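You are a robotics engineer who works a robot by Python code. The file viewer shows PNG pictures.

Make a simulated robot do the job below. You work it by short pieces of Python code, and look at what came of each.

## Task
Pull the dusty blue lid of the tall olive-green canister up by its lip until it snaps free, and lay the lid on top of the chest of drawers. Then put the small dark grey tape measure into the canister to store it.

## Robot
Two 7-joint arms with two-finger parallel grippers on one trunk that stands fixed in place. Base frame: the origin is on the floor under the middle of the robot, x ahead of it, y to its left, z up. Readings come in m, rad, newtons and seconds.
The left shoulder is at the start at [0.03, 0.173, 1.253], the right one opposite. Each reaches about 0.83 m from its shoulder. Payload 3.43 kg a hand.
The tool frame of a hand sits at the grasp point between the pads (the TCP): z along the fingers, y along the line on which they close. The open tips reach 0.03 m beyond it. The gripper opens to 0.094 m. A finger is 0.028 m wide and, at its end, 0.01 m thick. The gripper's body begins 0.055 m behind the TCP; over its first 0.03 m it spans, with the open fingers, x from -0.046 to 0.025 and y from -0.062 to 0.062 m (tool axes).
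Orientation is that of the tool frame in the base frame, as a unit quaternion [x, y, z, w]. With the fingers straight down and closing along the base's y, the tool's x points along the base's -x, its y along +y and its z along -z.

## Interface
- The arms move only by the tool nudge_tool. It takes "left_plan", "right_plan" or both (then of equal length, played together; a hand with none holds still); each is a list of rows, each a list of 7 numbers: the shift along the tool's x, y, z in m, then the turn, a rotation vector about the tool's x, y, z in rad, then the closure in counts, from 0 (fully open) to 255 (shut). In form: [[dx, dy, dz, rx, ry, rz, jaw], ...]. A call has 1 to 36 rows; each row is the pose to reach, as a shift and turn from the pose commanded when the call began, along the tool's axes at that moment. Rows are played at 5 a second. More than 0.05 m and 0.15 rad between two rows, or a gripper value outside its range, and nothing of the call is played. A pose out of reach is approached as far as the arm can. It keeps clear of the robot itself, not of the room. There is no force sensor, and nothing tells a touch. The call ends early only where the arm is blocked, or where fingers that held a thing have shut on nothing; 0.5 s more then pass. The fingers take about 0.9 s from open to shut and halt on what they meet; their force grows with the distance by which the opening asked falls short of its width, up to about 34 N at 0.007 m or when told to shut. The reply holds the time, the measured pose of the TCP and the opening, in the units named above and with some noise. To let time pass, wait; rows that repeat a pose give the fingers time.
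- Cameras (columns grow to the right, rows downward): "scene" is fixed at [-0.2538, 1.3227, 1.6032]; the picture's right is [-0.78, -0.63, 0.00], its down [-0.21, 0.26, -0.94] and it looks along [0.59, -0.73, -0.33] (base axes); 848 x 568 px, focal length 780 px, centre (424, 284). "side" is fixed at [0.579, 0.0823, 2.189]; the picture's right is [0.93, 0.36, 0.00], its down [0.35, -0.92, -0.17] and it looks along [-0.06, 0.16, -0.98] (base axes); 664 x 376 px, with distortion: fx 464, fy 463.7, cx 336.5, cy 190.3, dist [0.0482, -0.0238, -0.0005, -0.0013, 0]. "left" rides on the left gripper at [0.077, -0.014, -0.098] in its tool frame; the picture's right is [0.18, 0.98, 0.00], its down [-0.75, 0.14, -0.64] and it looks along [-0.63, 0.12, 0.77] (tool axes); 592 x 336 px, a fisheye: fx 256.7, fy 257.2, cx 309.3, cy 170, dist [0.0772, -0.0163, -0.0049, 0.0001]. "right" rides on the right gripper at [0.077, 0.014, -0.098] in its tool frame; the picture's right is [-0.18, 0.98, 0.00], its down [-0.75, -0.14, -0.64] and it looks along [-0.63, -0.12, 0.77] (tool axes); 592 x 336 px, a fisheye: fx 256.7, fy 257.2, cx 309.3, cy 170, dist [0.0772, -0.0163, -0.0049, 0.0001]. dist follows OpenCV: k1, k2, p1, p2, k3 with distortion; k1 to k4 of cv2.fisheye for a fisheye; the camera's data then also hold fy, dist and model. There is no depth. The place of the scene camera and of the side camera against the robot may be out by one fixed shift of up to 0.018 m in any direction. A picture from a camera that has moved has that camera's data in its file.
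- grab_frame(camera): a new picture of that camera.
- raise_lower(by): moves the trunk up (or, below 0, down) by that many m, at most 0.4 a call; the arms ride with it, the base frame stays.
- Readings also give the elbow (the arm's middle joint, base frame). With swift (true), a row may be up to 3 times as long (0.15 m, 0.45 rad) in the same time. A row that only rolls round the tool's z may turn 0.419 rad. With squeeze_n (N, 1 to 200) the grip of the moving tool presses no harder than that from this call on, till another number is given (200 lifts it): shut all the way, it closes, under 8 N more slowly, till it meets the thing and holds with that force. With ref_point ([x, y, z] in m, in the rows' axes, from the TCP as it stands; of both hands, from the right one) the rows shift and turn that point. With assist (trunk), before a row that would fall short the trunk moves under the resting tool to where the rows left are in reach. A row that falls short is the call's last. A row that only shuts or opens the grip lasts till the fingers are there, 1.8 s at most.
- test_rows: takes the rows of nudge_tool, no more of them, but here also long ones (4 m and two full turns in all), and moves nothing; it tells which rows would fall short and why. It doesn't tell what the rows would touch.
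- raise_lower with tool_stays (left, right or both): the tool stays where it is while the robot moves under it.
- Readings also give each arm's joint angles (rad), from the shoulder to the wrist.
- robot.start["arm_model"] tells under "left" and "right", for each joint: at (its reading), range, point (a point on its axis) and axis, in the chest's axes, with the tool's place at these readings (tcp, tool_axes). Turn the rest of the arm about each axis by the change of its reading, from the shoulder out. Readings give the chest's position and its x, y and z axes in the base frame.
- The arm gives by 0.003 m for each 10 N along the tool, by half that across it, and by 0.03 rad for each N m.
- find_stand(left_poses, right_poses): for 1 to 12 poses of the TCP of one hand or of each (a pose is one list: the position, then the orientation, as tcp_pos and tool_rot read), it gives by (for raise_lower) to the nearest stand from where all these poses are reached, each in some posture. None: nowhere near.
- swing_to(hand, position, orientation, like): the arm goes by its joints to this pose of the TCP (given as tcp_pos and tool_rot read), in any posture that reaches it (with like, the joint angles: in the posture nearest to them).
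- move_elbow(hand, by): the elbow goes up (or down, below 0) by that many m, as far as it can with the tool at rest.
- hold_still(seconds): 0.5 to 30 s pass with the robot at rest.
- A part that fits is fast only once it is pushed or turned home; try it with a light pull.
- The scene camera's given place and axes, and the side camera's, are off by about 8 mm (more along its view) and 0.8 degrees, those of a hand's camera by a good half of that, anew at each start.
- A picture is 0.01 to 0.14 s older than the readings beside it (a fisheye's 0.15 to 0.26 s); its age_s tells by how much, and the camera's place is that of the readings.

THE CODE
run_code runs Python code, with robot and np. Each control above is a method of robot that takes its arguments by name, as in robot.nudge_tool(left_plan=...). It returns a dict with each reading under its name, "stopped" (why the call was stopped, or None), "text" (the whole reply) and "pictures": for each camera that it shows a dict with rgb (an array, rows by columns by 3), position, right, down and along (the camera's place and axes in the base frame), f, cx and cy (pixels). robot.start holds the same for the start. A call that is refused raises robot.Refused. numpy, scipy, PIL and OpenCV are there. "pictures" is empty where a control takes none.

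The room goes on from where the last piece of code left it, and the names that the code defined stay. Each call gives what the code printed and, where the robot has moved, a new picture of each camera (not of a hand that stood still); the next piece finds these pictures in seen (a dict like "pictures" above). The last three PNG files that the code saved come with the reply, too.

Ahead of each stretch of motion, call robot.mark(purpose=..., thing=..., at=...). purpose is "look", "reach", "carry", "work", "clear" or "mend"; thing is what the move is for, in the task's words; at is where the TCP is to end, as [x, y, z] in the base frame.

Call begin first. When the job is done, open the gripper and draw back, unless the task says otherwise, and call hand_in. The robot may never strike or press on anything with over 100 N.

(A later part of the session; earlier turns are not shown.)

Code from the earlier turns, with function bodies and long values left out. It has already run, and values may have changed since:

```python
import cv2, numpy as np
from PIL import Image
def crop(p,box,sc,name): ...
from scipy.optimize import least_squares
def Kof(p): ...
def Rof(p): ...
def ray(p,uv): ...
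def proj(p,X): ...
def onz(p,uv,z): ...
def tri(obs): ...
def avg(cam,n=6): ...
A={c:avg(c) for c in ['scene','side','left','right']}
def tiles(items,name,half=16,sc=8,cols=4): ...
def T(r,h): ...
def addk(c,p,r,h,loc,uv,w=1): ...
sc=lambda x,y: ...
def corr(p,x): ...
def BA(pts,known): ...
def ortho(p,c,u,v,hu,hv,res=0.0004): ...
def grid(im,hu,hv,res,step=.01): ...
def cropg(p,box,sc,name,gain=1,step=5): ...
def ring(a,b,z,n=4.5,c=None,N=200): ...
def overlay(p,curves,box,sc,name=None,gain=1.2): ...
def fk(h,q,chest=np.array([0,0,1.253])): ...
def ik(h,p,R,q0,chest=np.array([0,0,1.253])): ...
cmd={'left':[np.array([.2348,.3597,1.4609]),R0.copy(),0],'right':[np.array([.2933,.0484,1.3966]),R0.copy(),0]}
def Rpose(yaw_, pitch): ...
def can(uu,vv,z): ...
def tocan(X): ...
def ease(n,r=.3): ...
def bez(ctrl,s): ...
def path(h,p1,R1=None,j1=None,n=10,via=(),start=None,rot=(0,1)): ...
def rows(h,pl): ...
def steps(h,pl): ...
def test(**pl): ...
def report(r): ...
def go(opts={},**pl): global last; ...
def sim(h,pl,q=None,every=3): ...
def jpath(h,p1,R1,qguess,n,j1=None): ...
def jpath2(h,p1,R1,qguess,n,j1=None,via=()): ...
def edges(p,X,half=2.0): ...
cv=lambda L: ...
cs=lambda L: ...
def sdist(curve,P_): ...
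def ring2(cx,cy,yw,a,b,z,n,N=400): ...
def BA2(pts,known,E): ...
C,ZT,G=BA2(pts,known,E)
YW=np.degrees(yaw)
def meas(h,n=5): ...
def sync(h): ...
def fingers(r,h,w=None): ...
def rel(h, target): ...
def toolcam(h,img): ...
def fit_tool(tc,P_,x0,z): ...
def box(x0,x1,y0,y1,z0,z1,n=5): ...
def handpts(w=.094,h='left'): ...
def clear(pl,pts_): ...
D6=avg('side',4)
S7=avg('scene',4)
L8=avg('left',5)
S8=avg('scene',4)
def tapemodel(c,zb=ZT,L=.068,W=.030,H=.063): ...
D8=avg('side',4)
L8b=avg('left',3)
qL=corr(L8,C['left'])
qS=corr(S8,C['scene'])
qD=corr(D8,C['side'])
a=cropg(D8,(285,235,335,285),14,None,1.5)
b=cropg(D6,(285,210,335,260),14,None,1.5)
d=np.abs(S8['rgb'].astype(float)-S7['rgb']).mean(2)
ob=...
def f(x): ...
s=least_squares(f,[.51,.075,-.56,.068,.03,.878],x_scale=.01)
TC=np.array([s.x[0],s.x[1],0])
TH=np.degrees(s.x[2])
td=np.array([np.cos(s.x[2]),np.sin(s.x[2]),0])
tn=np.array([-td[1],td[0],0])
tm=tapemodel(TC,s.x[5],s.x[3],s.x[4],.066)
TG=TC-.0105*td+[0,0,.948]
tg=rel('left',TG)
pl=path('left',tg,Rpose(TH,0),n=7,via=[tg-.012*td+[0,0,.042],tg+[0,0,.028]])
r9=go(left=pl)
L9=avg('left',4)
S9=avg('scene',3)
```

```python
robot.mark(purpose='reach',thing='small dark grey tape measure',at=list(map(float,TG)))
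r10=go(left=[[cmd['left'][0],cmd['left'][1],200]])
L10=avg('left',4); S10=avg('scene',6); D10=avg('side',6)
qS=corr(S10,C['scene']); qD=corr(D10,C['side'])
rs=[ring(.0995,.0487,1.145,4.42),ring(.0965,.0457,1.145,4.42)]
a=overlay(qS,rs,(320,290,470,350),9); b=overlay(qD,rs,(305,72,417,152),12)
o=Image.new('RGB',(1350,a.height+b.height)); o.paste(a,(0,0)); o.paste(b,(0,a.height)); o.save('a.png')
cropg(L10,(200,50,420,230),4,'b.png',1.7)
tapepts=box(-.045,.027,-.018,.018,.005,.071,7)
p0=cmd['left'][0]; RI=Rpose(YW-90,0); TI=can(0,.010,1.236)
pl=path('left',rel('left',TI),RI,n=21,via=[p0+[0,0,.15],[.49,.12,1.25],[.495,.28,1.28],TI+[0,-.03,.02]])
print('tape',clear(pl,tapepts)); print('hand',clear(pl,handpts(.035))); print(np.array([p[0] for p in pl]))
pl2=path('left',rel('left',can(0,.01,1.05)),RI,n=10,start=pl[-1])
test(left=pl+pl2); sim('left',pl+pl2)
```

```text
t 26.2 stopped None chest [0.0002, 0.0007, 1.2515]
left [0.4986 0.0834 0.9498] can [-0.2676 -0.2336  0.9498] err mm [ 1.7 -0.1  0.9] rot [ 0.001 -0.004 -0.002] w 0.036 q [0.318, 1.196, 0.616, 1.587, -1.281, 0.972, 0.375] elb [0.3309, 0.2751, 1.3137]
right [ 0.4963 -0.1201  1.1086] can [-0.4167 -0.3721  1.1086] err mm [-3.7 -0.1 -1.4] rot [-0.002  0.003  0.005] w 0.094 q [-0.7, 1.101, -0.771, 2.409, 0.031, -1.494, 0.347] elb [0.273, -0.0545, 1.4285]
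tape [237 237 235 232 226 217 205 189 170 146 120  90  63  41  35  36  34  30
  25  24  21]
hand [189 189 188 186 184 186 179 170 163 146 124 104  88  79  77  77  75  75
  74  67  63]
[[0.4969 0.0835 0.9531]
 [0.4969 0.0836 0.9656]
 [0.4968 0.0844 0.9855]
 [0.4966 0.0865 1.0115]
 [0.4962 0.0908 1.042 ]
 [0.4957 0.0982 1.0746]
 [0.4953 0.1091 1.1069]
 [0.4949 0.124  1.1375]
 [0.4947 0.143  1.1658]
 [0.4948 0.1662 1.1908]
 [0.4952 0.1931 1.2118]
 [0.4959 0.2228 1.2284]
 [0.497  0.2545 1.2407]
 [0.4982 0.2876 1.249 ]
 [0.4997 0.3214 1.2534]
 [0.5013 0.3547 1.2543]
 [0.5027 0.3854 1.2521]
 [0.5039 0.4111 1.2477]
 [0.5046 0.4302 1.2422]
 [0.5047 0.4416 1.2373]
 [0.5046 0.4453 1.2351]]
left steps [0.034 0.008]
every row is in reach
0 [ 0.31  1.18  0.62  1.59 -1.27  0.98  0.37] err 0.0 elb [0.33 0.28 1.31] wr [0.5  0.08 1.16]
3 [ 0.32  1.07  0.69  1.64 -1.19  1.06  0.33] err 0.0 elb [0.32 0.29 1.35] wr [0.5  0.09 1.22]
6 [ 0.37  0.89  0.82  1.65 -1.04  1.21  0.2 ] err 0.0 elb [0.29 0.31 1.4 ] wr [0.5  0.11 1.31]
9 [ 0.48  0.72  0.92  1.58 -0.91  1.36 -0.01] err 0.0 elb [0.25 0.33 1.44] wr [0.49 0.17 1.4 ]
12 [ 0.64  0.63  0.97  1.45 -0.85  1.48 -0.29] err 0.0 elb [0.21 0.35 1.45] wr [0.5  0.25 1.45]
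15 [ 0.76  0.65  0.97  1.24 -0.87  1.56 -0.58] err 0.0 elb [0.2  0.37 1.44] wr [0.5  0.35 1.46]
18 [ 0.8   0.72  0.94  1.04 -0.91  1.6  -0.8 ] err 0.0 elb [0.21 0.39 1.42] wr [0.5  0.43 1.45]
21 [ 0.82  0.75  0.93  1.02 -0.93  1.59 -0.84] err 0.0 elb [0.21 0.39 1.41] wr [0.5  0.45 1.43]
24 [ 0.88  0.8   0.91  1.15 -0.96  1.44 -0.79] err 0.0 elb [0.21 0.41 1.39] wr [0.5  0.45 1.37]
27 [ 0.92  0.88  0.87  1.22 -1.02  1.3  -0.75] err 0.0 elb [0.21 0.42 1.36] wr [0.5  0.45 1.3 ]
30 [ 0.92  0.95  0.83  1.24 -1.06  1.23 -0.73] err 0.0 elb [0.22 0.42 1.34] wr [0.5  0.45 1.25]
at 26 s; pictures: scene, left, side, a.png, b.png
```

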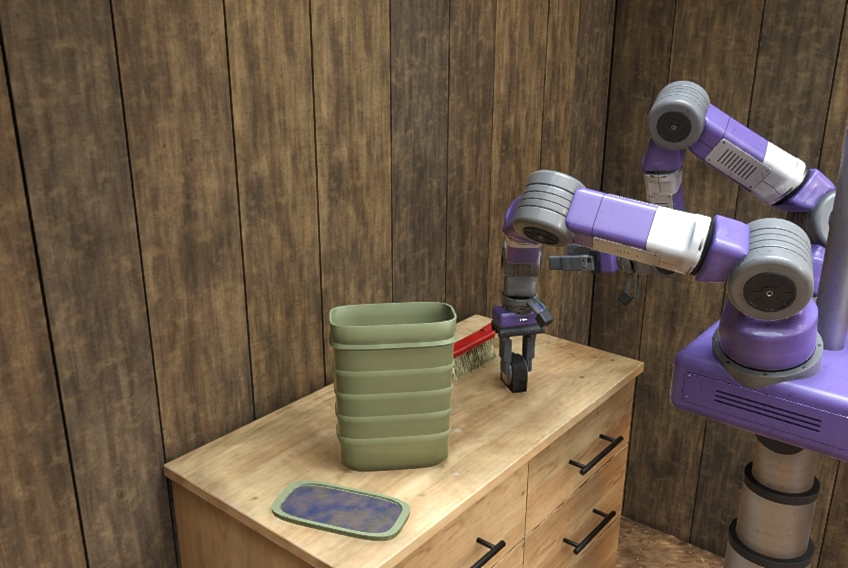

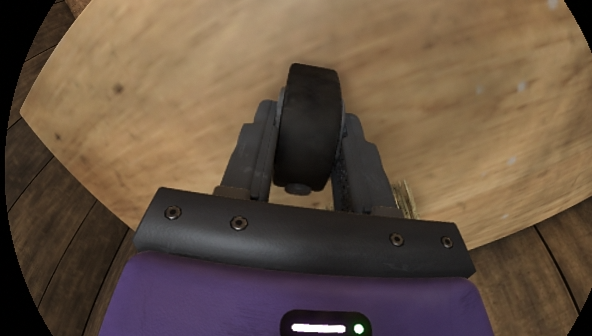

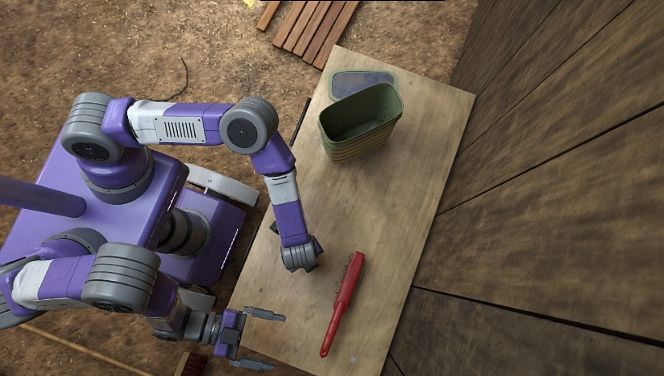

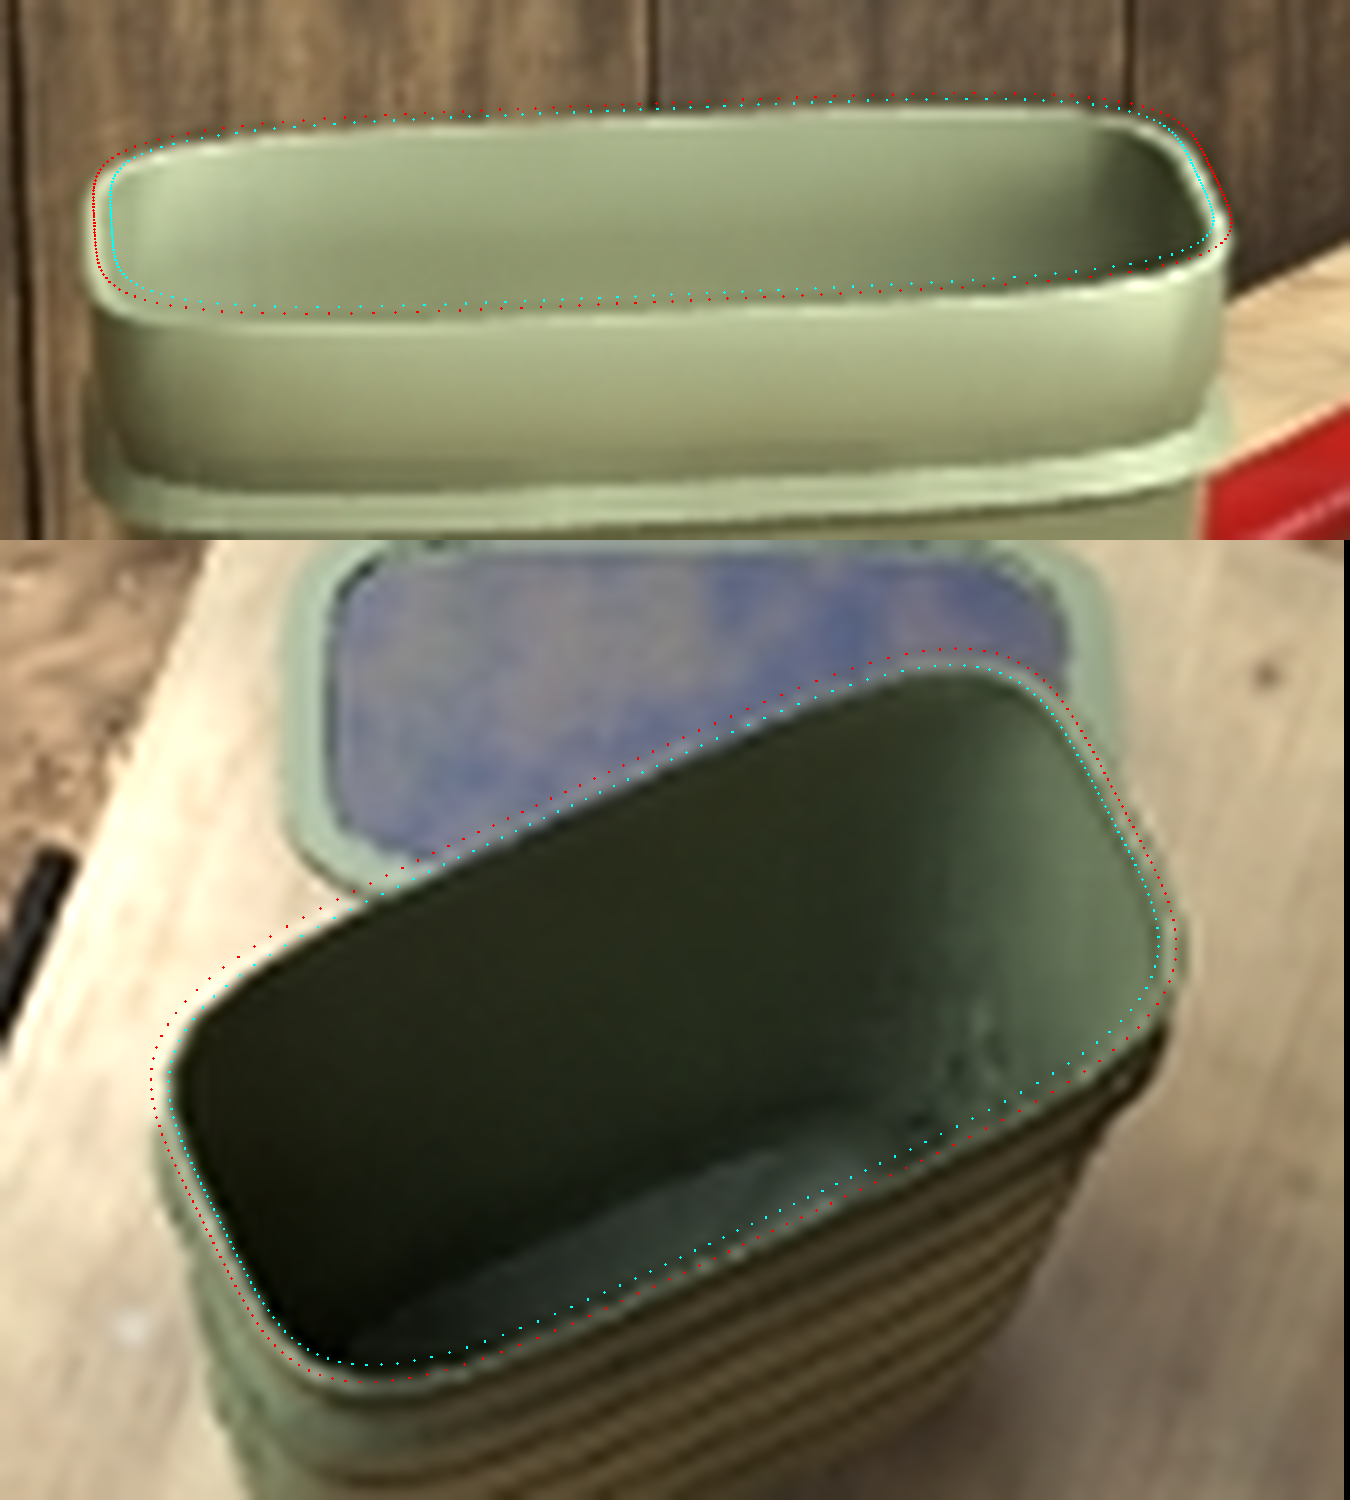

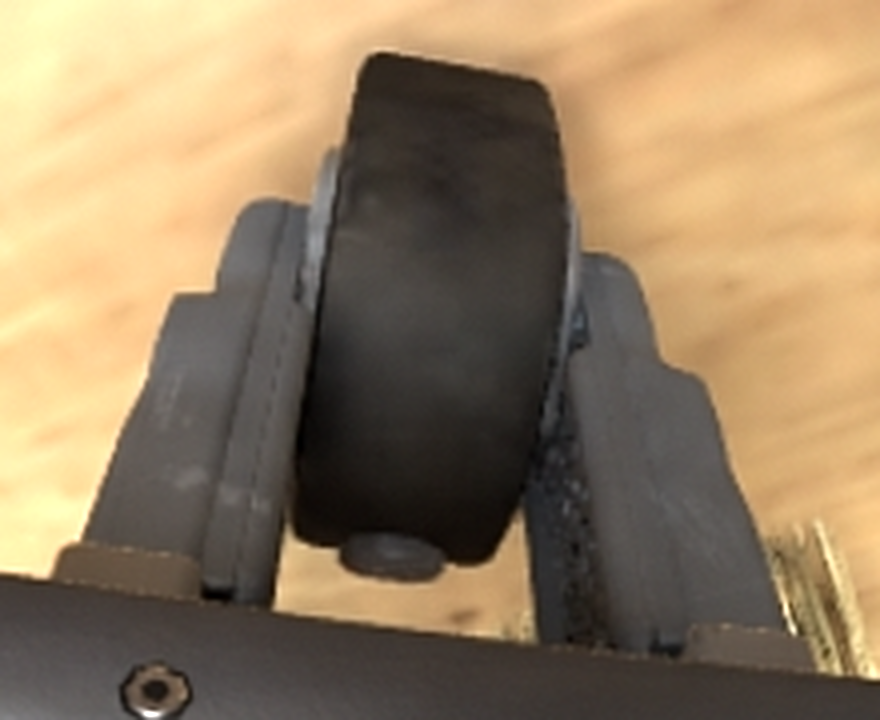

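```python
robot.mark(purpose='carry',thing='small dark grey tape measure',at=list(map(float,TI)))
r11=go(left=pl)
L11=avg('left',5); S11=avg('scene',5); D11=avg('side',4)
qS=corr(S11,C['scene']); qD=corr(D11,C['side']); qL=corr(L11,C['left'])
rs=[ring(.0995,.0487,1.142,4.42),ring(.0965,.0457,1.142,4.42)]
overlay(qL,rs,(170,30,450,230),5,'a.png',1.5)
overlay(qS,rs+[fingers(r11,'left')],(310,130,480,350),5,'b.png',1.3)
overlay(qD,rs,(290,20,430,160),7,'c.png',1.4)
```

```text
t 30.9 stopped None chest [-0.0006, 0.0007, 1.2539]
left [0.5045 0.446  1.2349] can [-0.0006  0.0118  1.2349] err mm [-0.1  0.7 -0.2] rot [-0.004 -0.     0.   ] w 0.036 q [0.806, 0.731, 0.897, 1.009, -0.899, 1.581, -0.852] elb [0.2145, 0.3919, 1.4118]
right [ 0.4963 -0.12    1.1087] can [-0.4166 -0.3721  1.1087] err mm [-3.7  0.  -1.3] rot [-0.002  0.003  0.005] w 0.094 q [-0.696, 1.105, -0.77, 2.407, 0.033, -1.496, 0.347] elb [0.273, -0.0545, 1.4285]
at 31 s; pictures: scene, left, side, a.png, b.png, c.png
```

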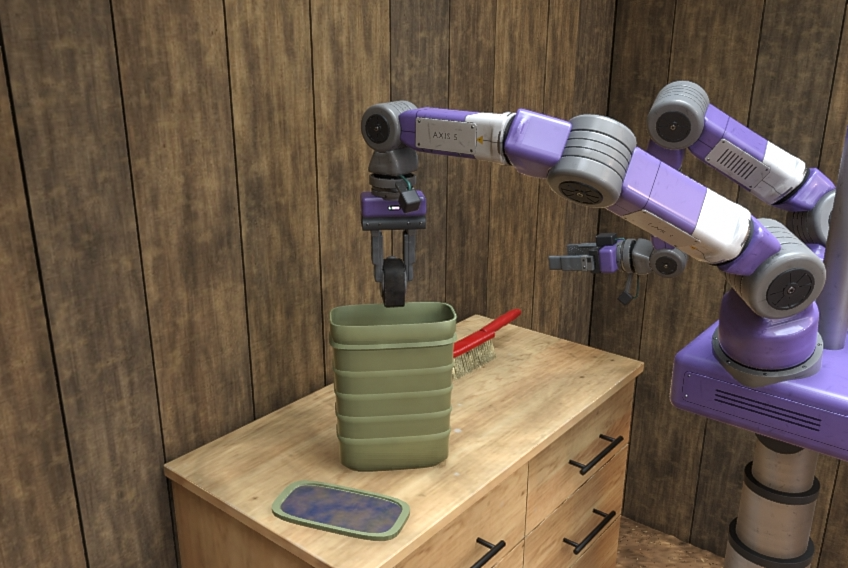

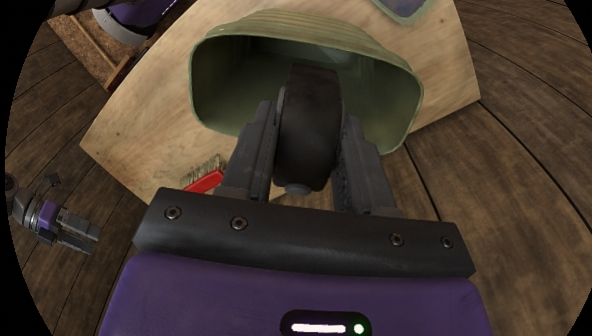

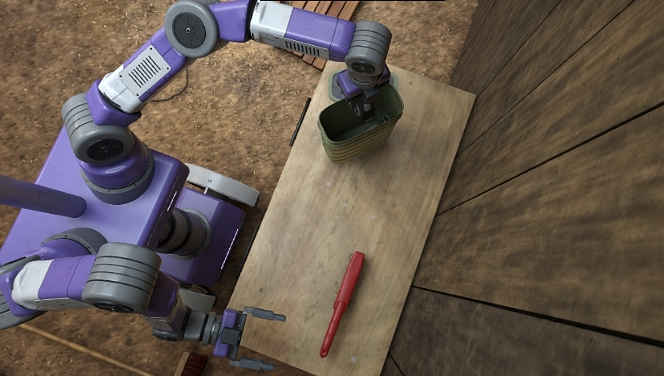

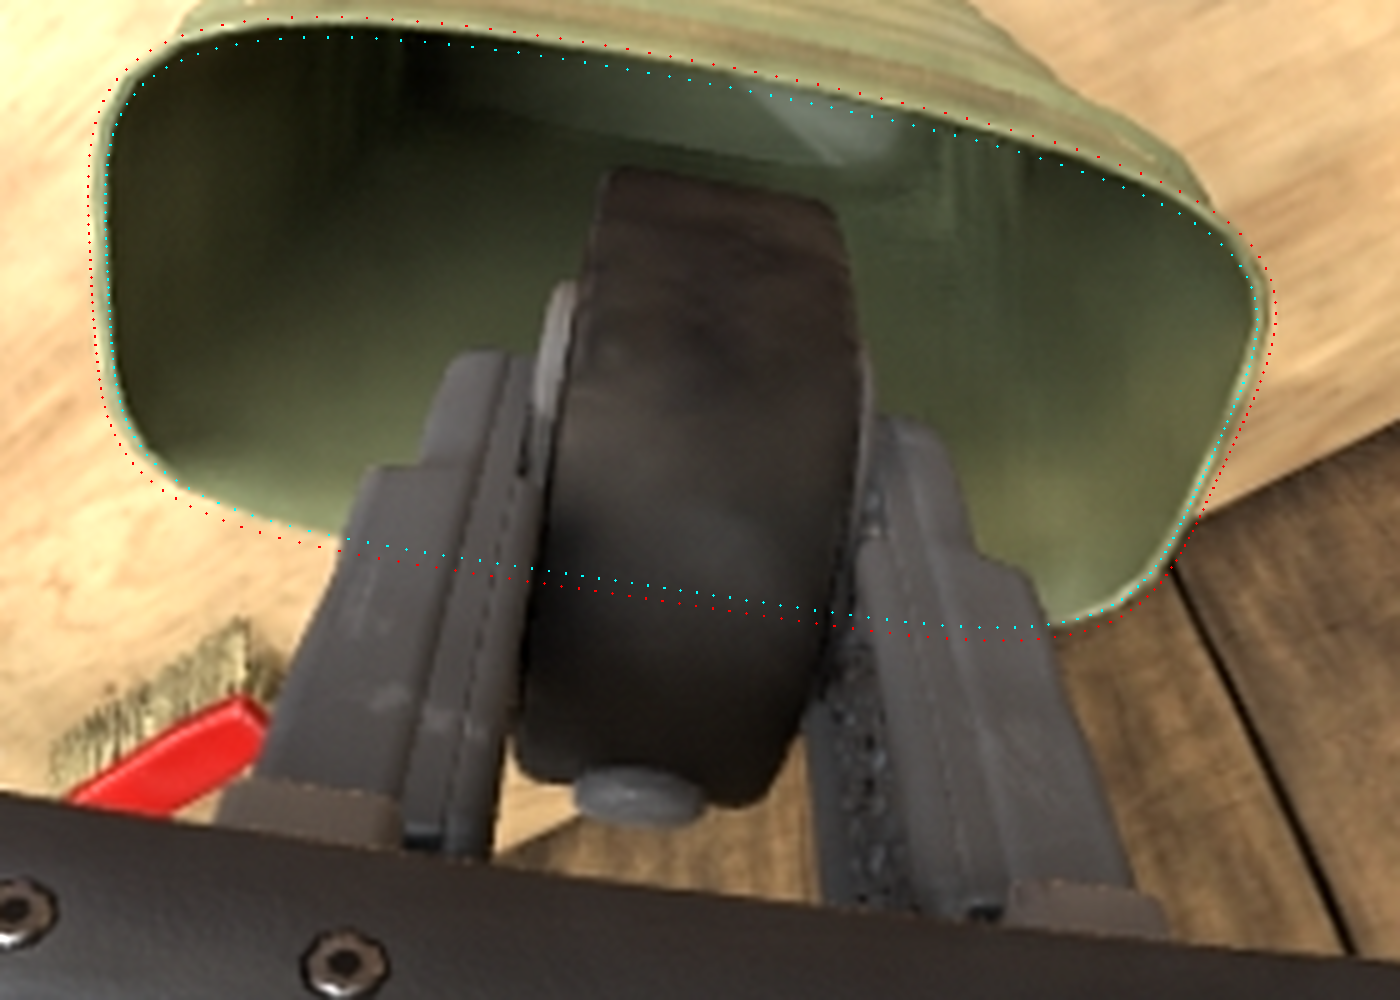

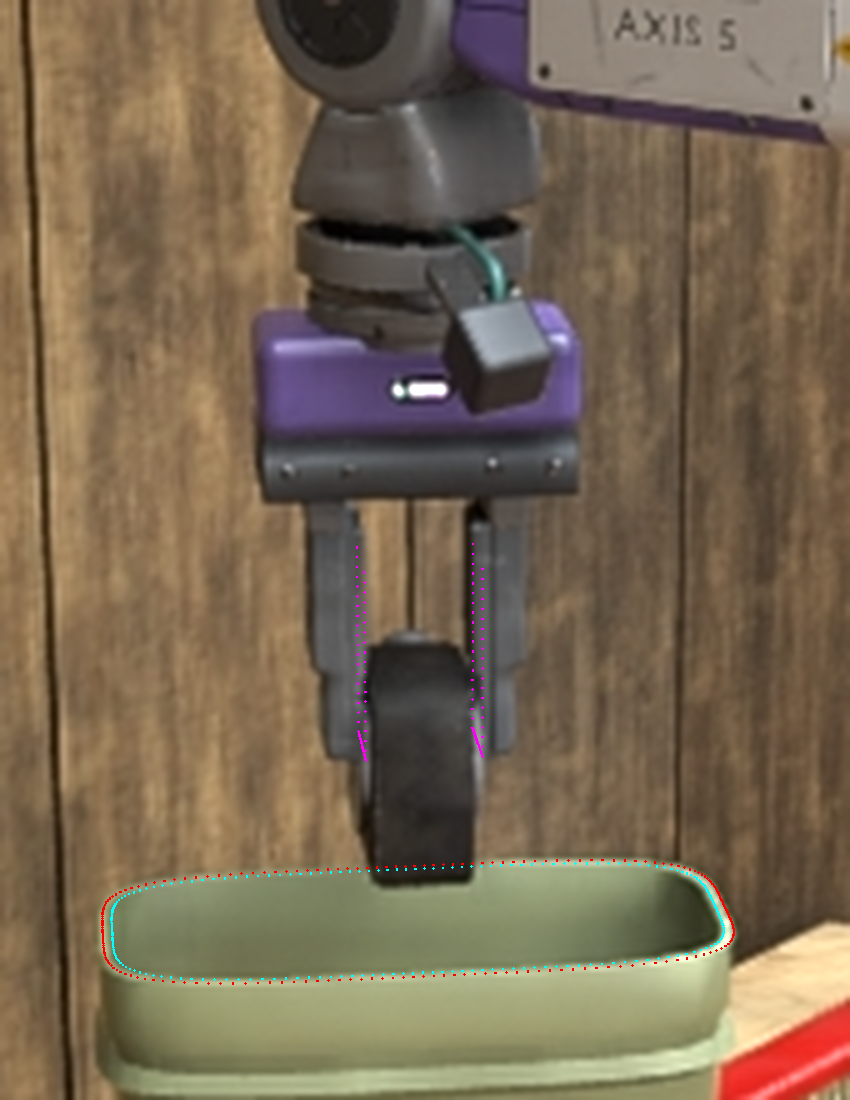

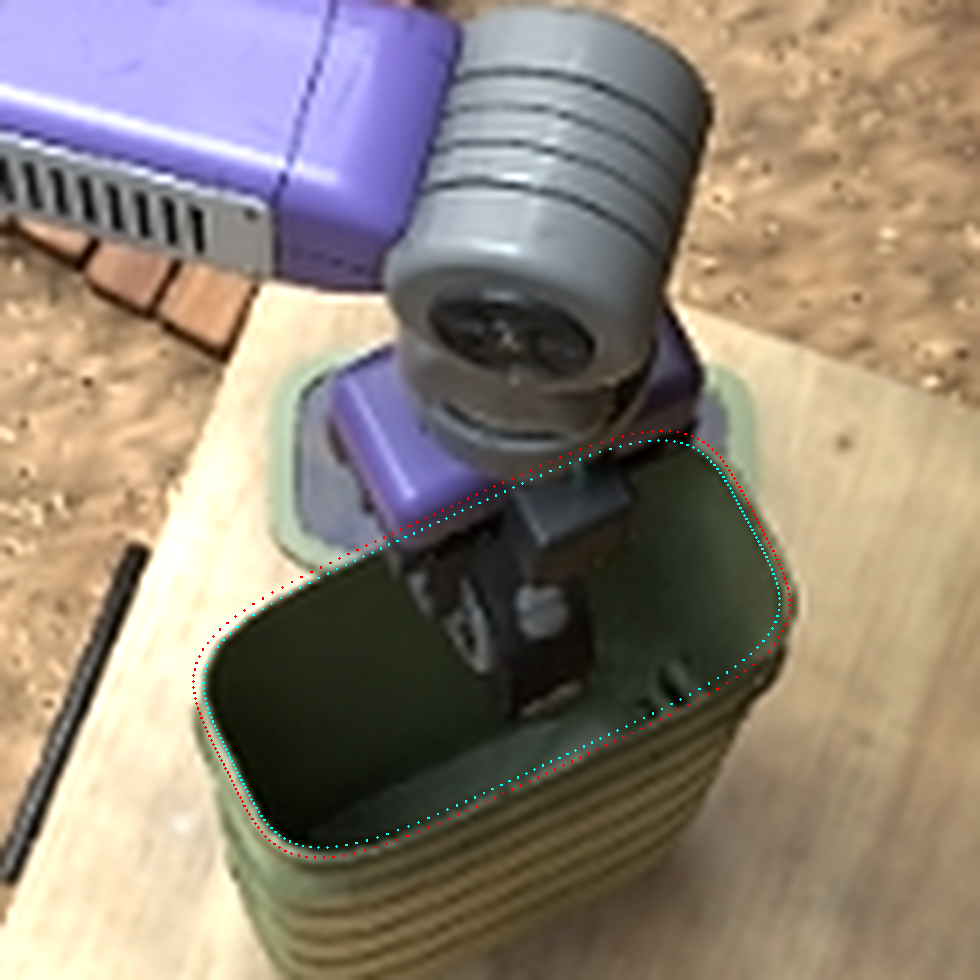

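```python
pl=path('left',rel('left',can(0,.0105,1.069)),None,n=11)
robot.mark(purpose='carry',thing='small dark grey tape measure',at=list(map(float,can(0,.0105,1.042))))
r12=go(left=pl)
L12=avg('left',4); S12=avg('scene',4); D12=avg('side',4)
qS=corr(S12,C['scene']); qD=corr(D12,C['side']); qL=corr(L12,C['left'])
overlay(qL,[ring(.0965,.0457,1.142,4.42,N=500)],(0,0,592,336),2,'a.png',1.5)
overlay(qS,rs,(310,200,480,480),4,'b.png',1.3)
overlay(qD,rs,(290,40,430,170),7,'c.png',1.6)
```

```text
t 33.4 stopped None chest [0.0013, -0.0005, 1.2523]
left [0.5061 0.4452 1.0678] can [-0.0001  0.0101  1.0678] err mm [ 0.2  0.4 -1.4] rot [-0.002  0.001 -0.004] w 0.036 q [0.909, 0.92, 0.826, 1.225, -1.03, 1.246, -0.742] elb [0.2171, 0.4195, 1.353]
right [ 0.4965 -0.1199  1.1086] can [-0.4164 -0.3721  1.1086] err mm [-3.5  0.1 -1.4] rot [ 0.001 -0.     0.005] w 0.094 q [-0.698, 1.101, -0.771, 2.409, 0.033, -1.496, 0.347] elb [0.273, -0.0545, 1.4285]
at 33 s; pictures: scene, left, side, a.png, b.png, c.png
```

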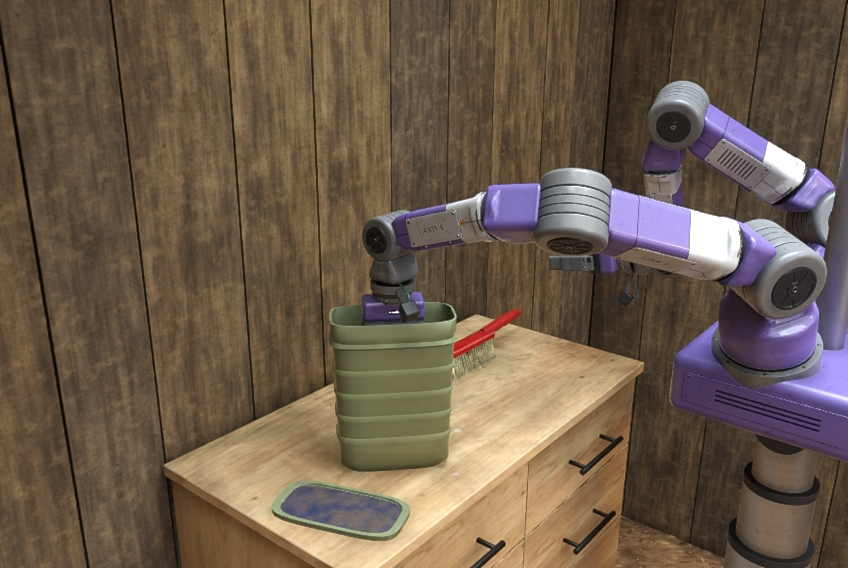

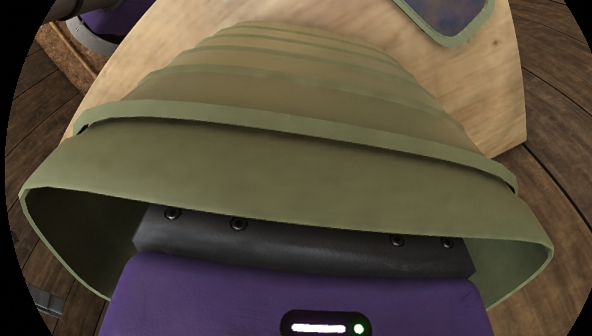

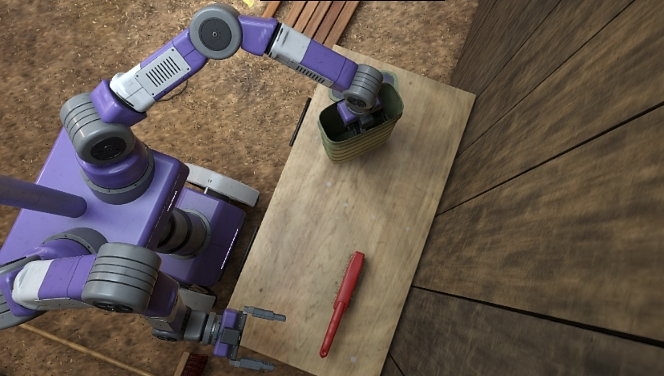

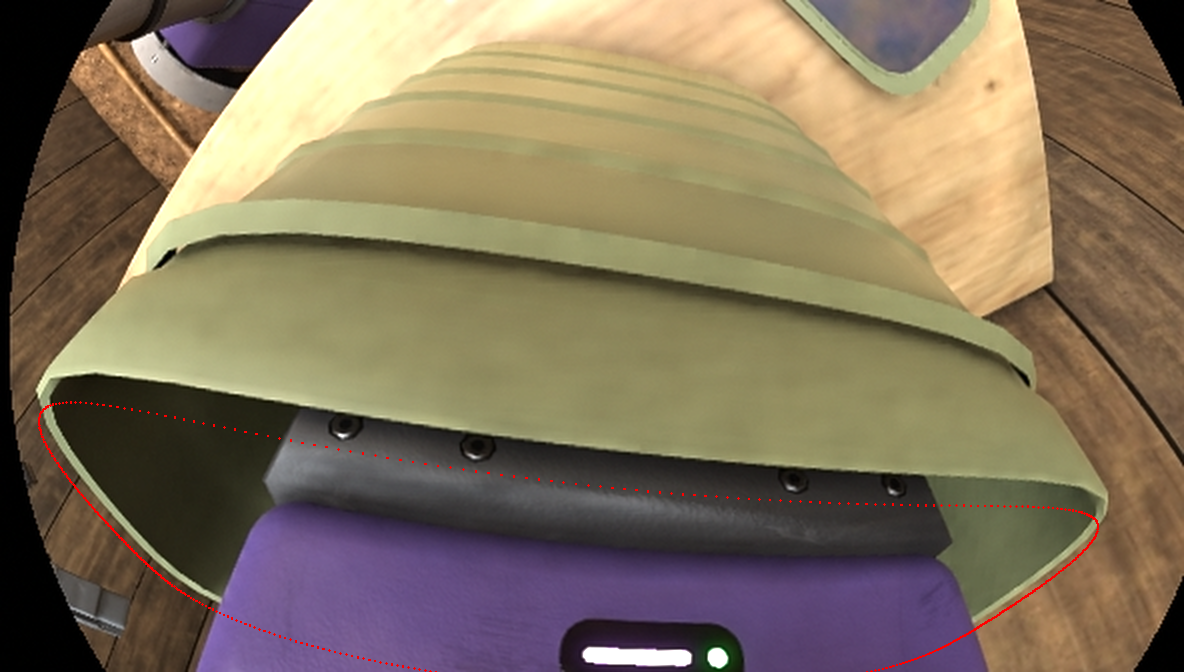

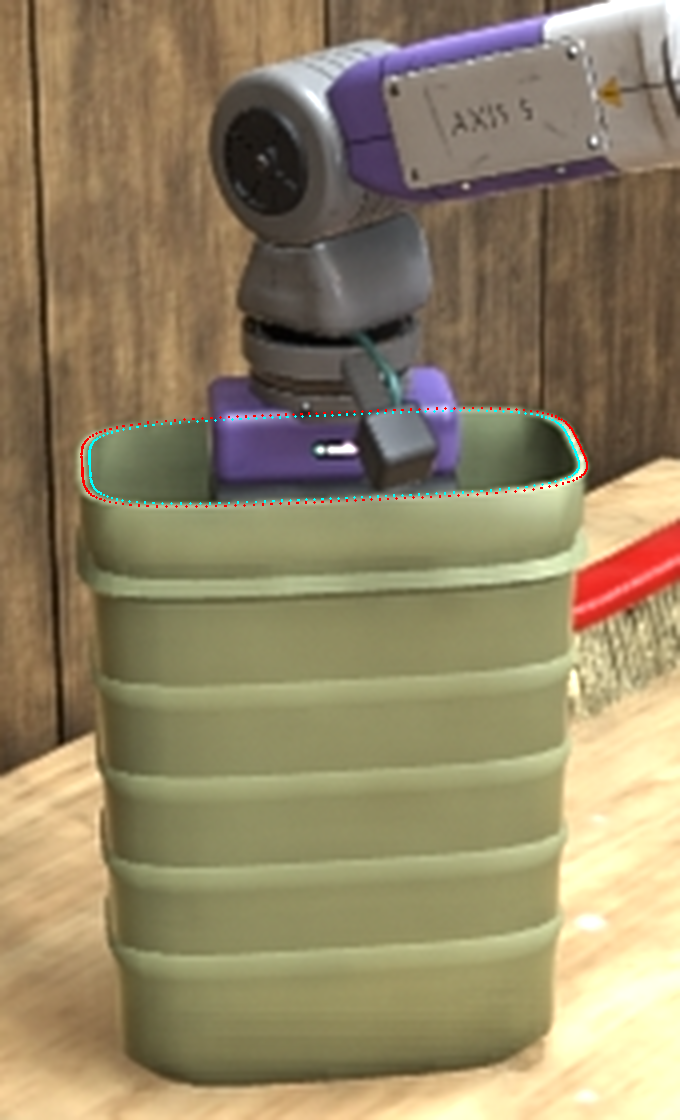

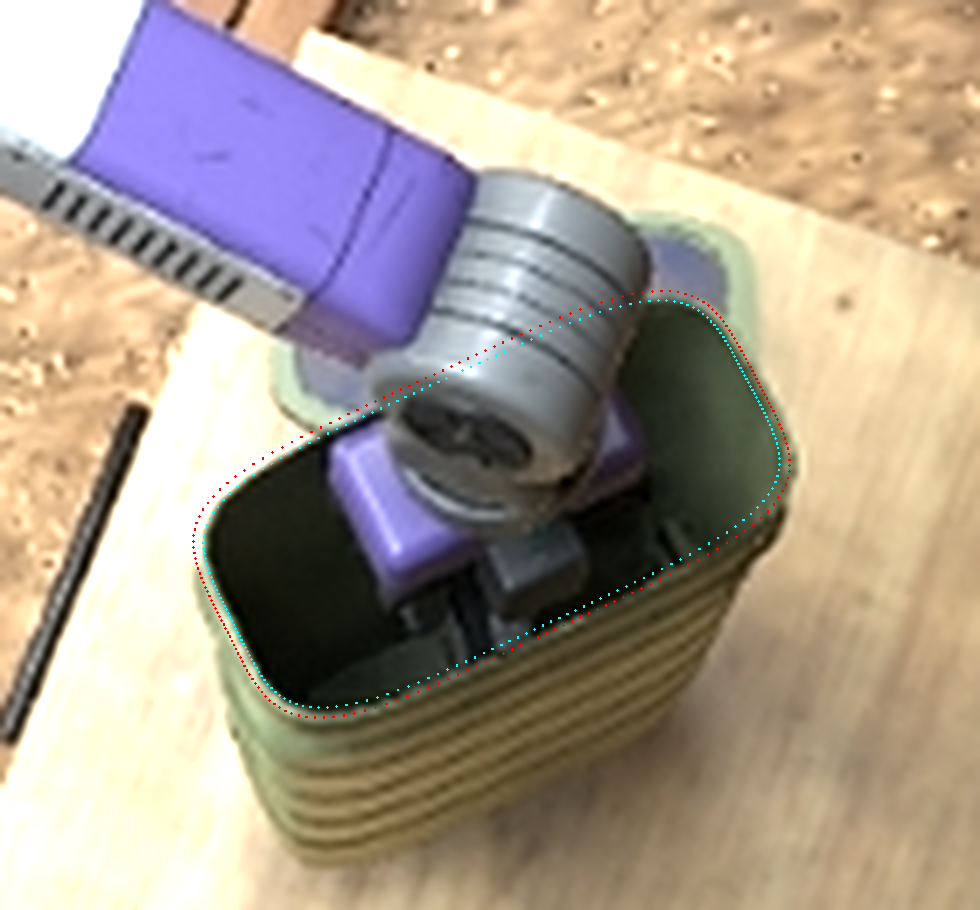

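```python
pl=path('left',cmd['left'][0]+[0,0,-.030],None,n=5)
robot.mark(purpose='carry',thing='small dark grey tape measure',at=list(map(float,pl[-1][0])))
r13=go(left=pl)
S13=avg('scene',3)
dd=np.abs(S13['rgb'][335:470,325:460].astype(float)-S12['rgb'][335:470,325:460]).mean(); print('canister change',dd)
if not r13['stopped'] and np.linalg.norm(np.array(r13['left_tcp_pos'])-cmd['left'][0])<.004:
    robot.mark(purpose='clear',thing='small dark grey tape measure',at=list(map(float,cmd['left'][0])))
    r14=go(left=[[cmd['left'][0],cmd['left'][1],115]])
S14=avg('scene',4); D14=avg('side',4)
overlay(corr(S14,C['scene']),rs,(310,200,480,480),4,'b.png',1.3)
overlay(corr(D14,C['side']),rs,(290,40,430,170),7,'c.png',2.2)
```

```text
t 34.9 stopped None chest [0.0013, -0.0005, 1.2523]
left [0.5075 0.4454 1.0393] can [0.001  0.0092 1.0393] err mm [1.6 0.6 0.1] rot [-0.002  0.001  0.   ] w 0.036 q [0.909, 0.963, 0.792, 1.227, -1.051, 1.194, -0.733] elb [0.2214, 0.4234, 1.3377]
right [ 0.4965 -0.1199  1.1086] can [-0.4164 -0.3721  1.1086] err mm [-3.5  0.1 -1.4] rot [ 0.001 -0.     0.005] w 0.094 q [-0.698, 1.101, -0.771, 2.409, 0.033, -1.496, 0.347] elb [0.273, -0.0545, 1.4285]
canister change 1.3546776406035665
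t 35.6 stopped None chest [0.001, -0.0008, 1.2524]
left [0.5076 0.4453 1.0397] can [0.001  0.0091 1.0397] err mm [1.7 0.5 0.5] rot [-0.004 -0.     0.   ] w 0.0517 q [0.908, 0.965, 0.792, 1.225, -1.051, 1.196, -0.735] elb [0.2231, 0.4221, 1.3335]
right [ 0.4962 -0.1202  1.1087] can [-0.4168 -0.3721  1.1087] err mm [-3.8 -0.2 -1.3] rot [ 0.004 -0.     0.005] w 0.094 q [-0.698, 1.101, -0.771, 2.409, 0.033, -1.496, 0.347] elb [0.273, -0.0545, 1.4285]
at 36 s; pictures: scene, left, side, b.png, c.png
```

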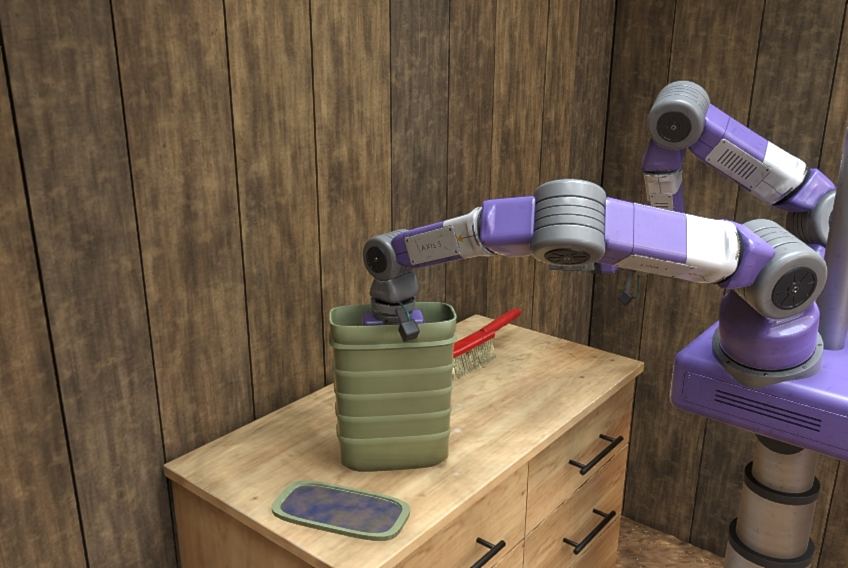

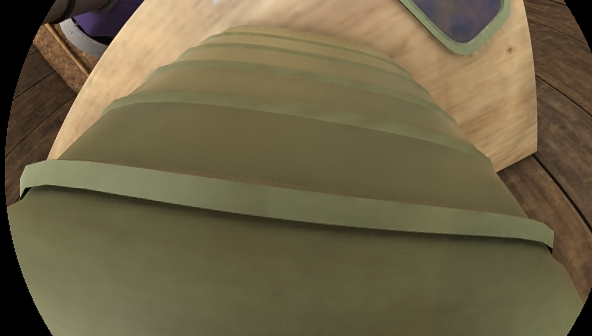

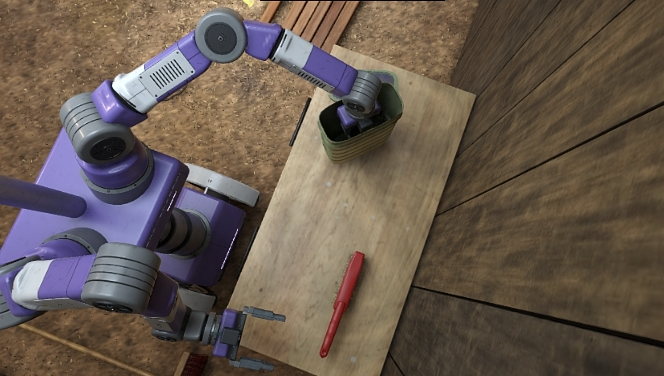

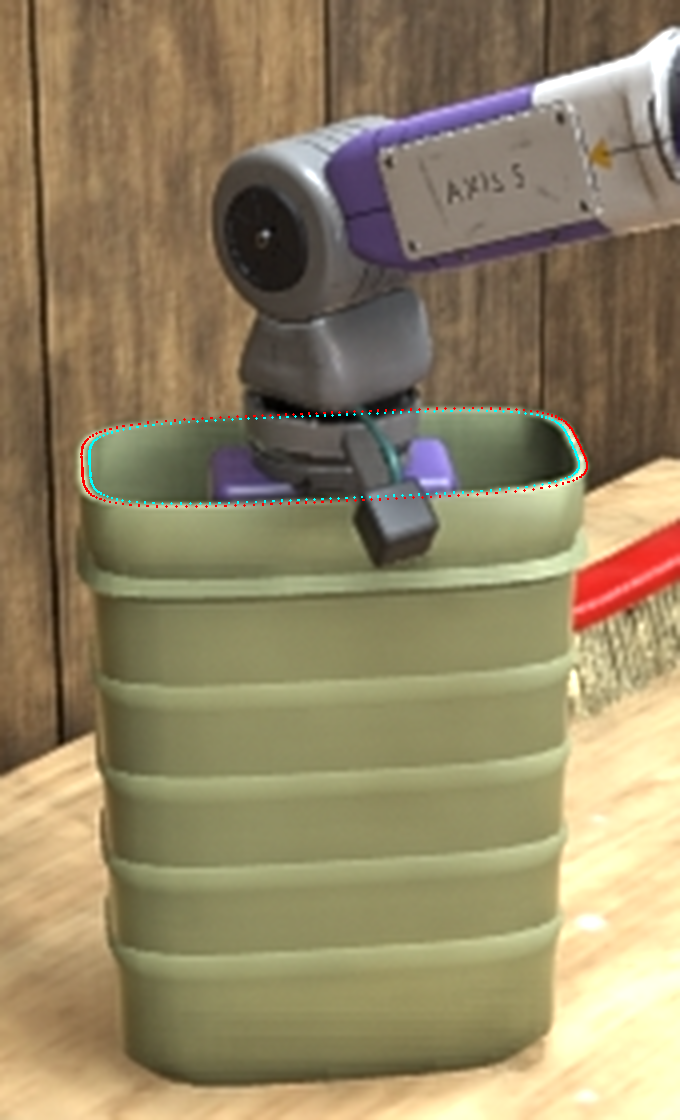

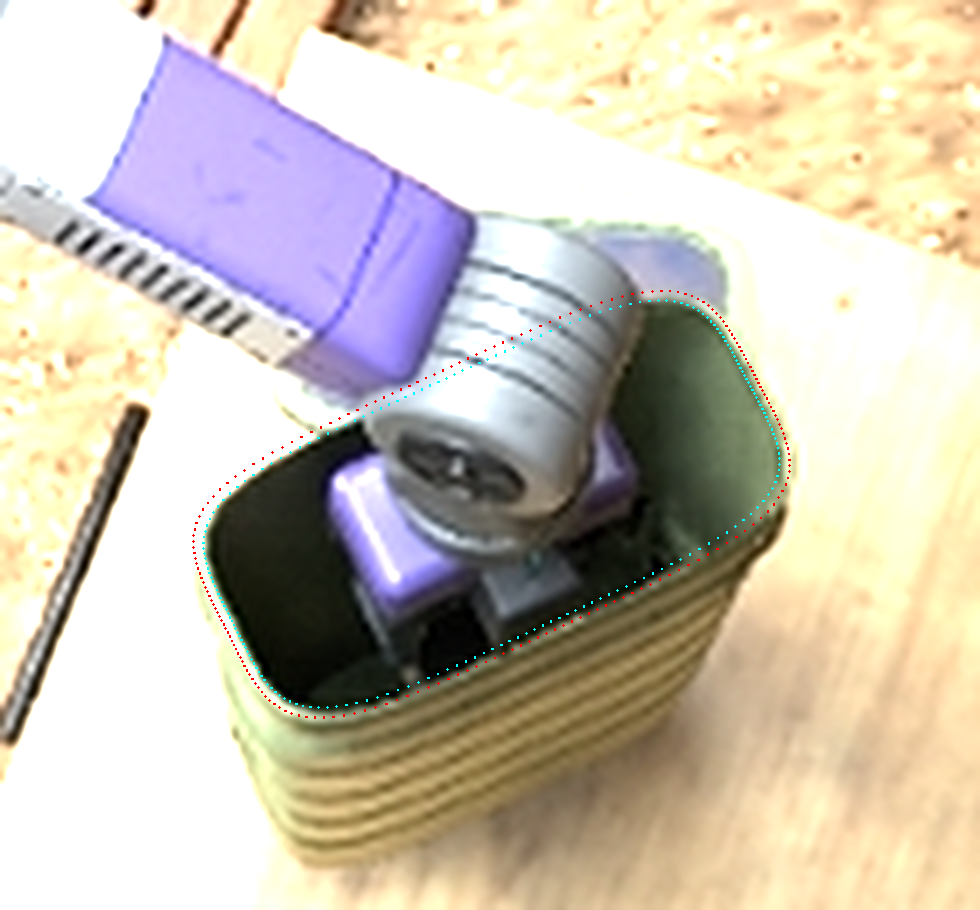

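```python
p0=cmd['left'][0]; PE=can(-.12,-.005,1.29)
pl=path('left',PE,None,n=16,via=[p0+[0,0,z] for z in (.10,.16,.19,.21,.23,.245,.25)])
for x_ in pl: x_[2]=115*(1-np.clip((x_[0][2]-1.19)/.08,0,1))
print(np.array([tocan(p[0]) for p in pl])); print(clear(pl,handpts(.052)),steps('left',pl))
t=robot.test_rows(left_plan=rows('left',pl)); print(t['text'])
if 'every row' in t['text']:
    robot.mark(purpose='clear',thing='tall olive-green canister',at=list(map(float,PE)))
    r15=go(left=pl)
    L15=avg('left',6); S15=avg('scene',3); D15=avg('side',8)
    def gam(p,g=.6):
        q=dict(p); q['rgb']=(255*(p['rgb']/255.)**g).astype(np.uint8); return q
    cropg(gam(D15),(300,55,420,170),8,'c.png',1.1)
    cropg(gam(L15),(280,0,540,180),5,'a.png',1.1)
    Image.fromarray(np.hstack([A['scene']['rgb'][270:568,240:560],S15['rgb'][270:568,240:560]])).resize((1280,596)).save('b.png')
```

```text
[[-0.0005  0.0099  1.0438]
 [-0.0005  0.0099  1.057 ]
 [-0.0005  0.0099  1.0775]
 [-0.0005  0.0099  1.1031]
 [-0.0005  0.0099  1.1311]
 [-0.0005  0.0099  1.1592]
 [-0.0005  0.0099  1.1873]
 [-0.0005  0.0099  1.2154]
 [-0.0009  0.0099  1.2435]
 [-0.0059  0.0093  1.2709]
 [-0.0291  0.0064  1.2848]
 [-0.0566  0.0029  1.2883]
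 [-0.082  -0.0002  1.2894]
 [-0.1023 -0.0028  1.2898]
 [-0.1154 -0.0044  1.29  ]
 [-0.12   -0.005   1.29  ]]
[ 12  12  13  17  26  26  29  47  72  98 111 111 113 116 114 113] (np.float64(0.028105624597829778), 0.0)
every row is in reach
t 39.2 stopped None chest [0.0, -0.0003, 1.2512]
left [0.4347 0.3481 1.2909] can [-0.1197 -0.005   1.2909] err mm [0.2 0.2 0.9] rot [0.001 0.002 0.   ] w 0.0935 q [0.967, 0.398, 1.059, 1.496, -0.695, 1.492, -0.625] elb [0.1341, 0.3646, 1.4891]
right [ 0.4963 -0.1202  1.1087] can [-0.4168 -0.3722  1.1087] err mm [-3.7 -0.2 -1.3] rot [ 0.004 -0.     0.005] w 0.094 q [-0.7, 1.1, -0.773, 2.41, 0.031, -1.492, 0.347] elb [0.2723, -0.0532, 1.4275]
at 39 s; pictures: scene, left, side, c.png, a.png, b.png
```

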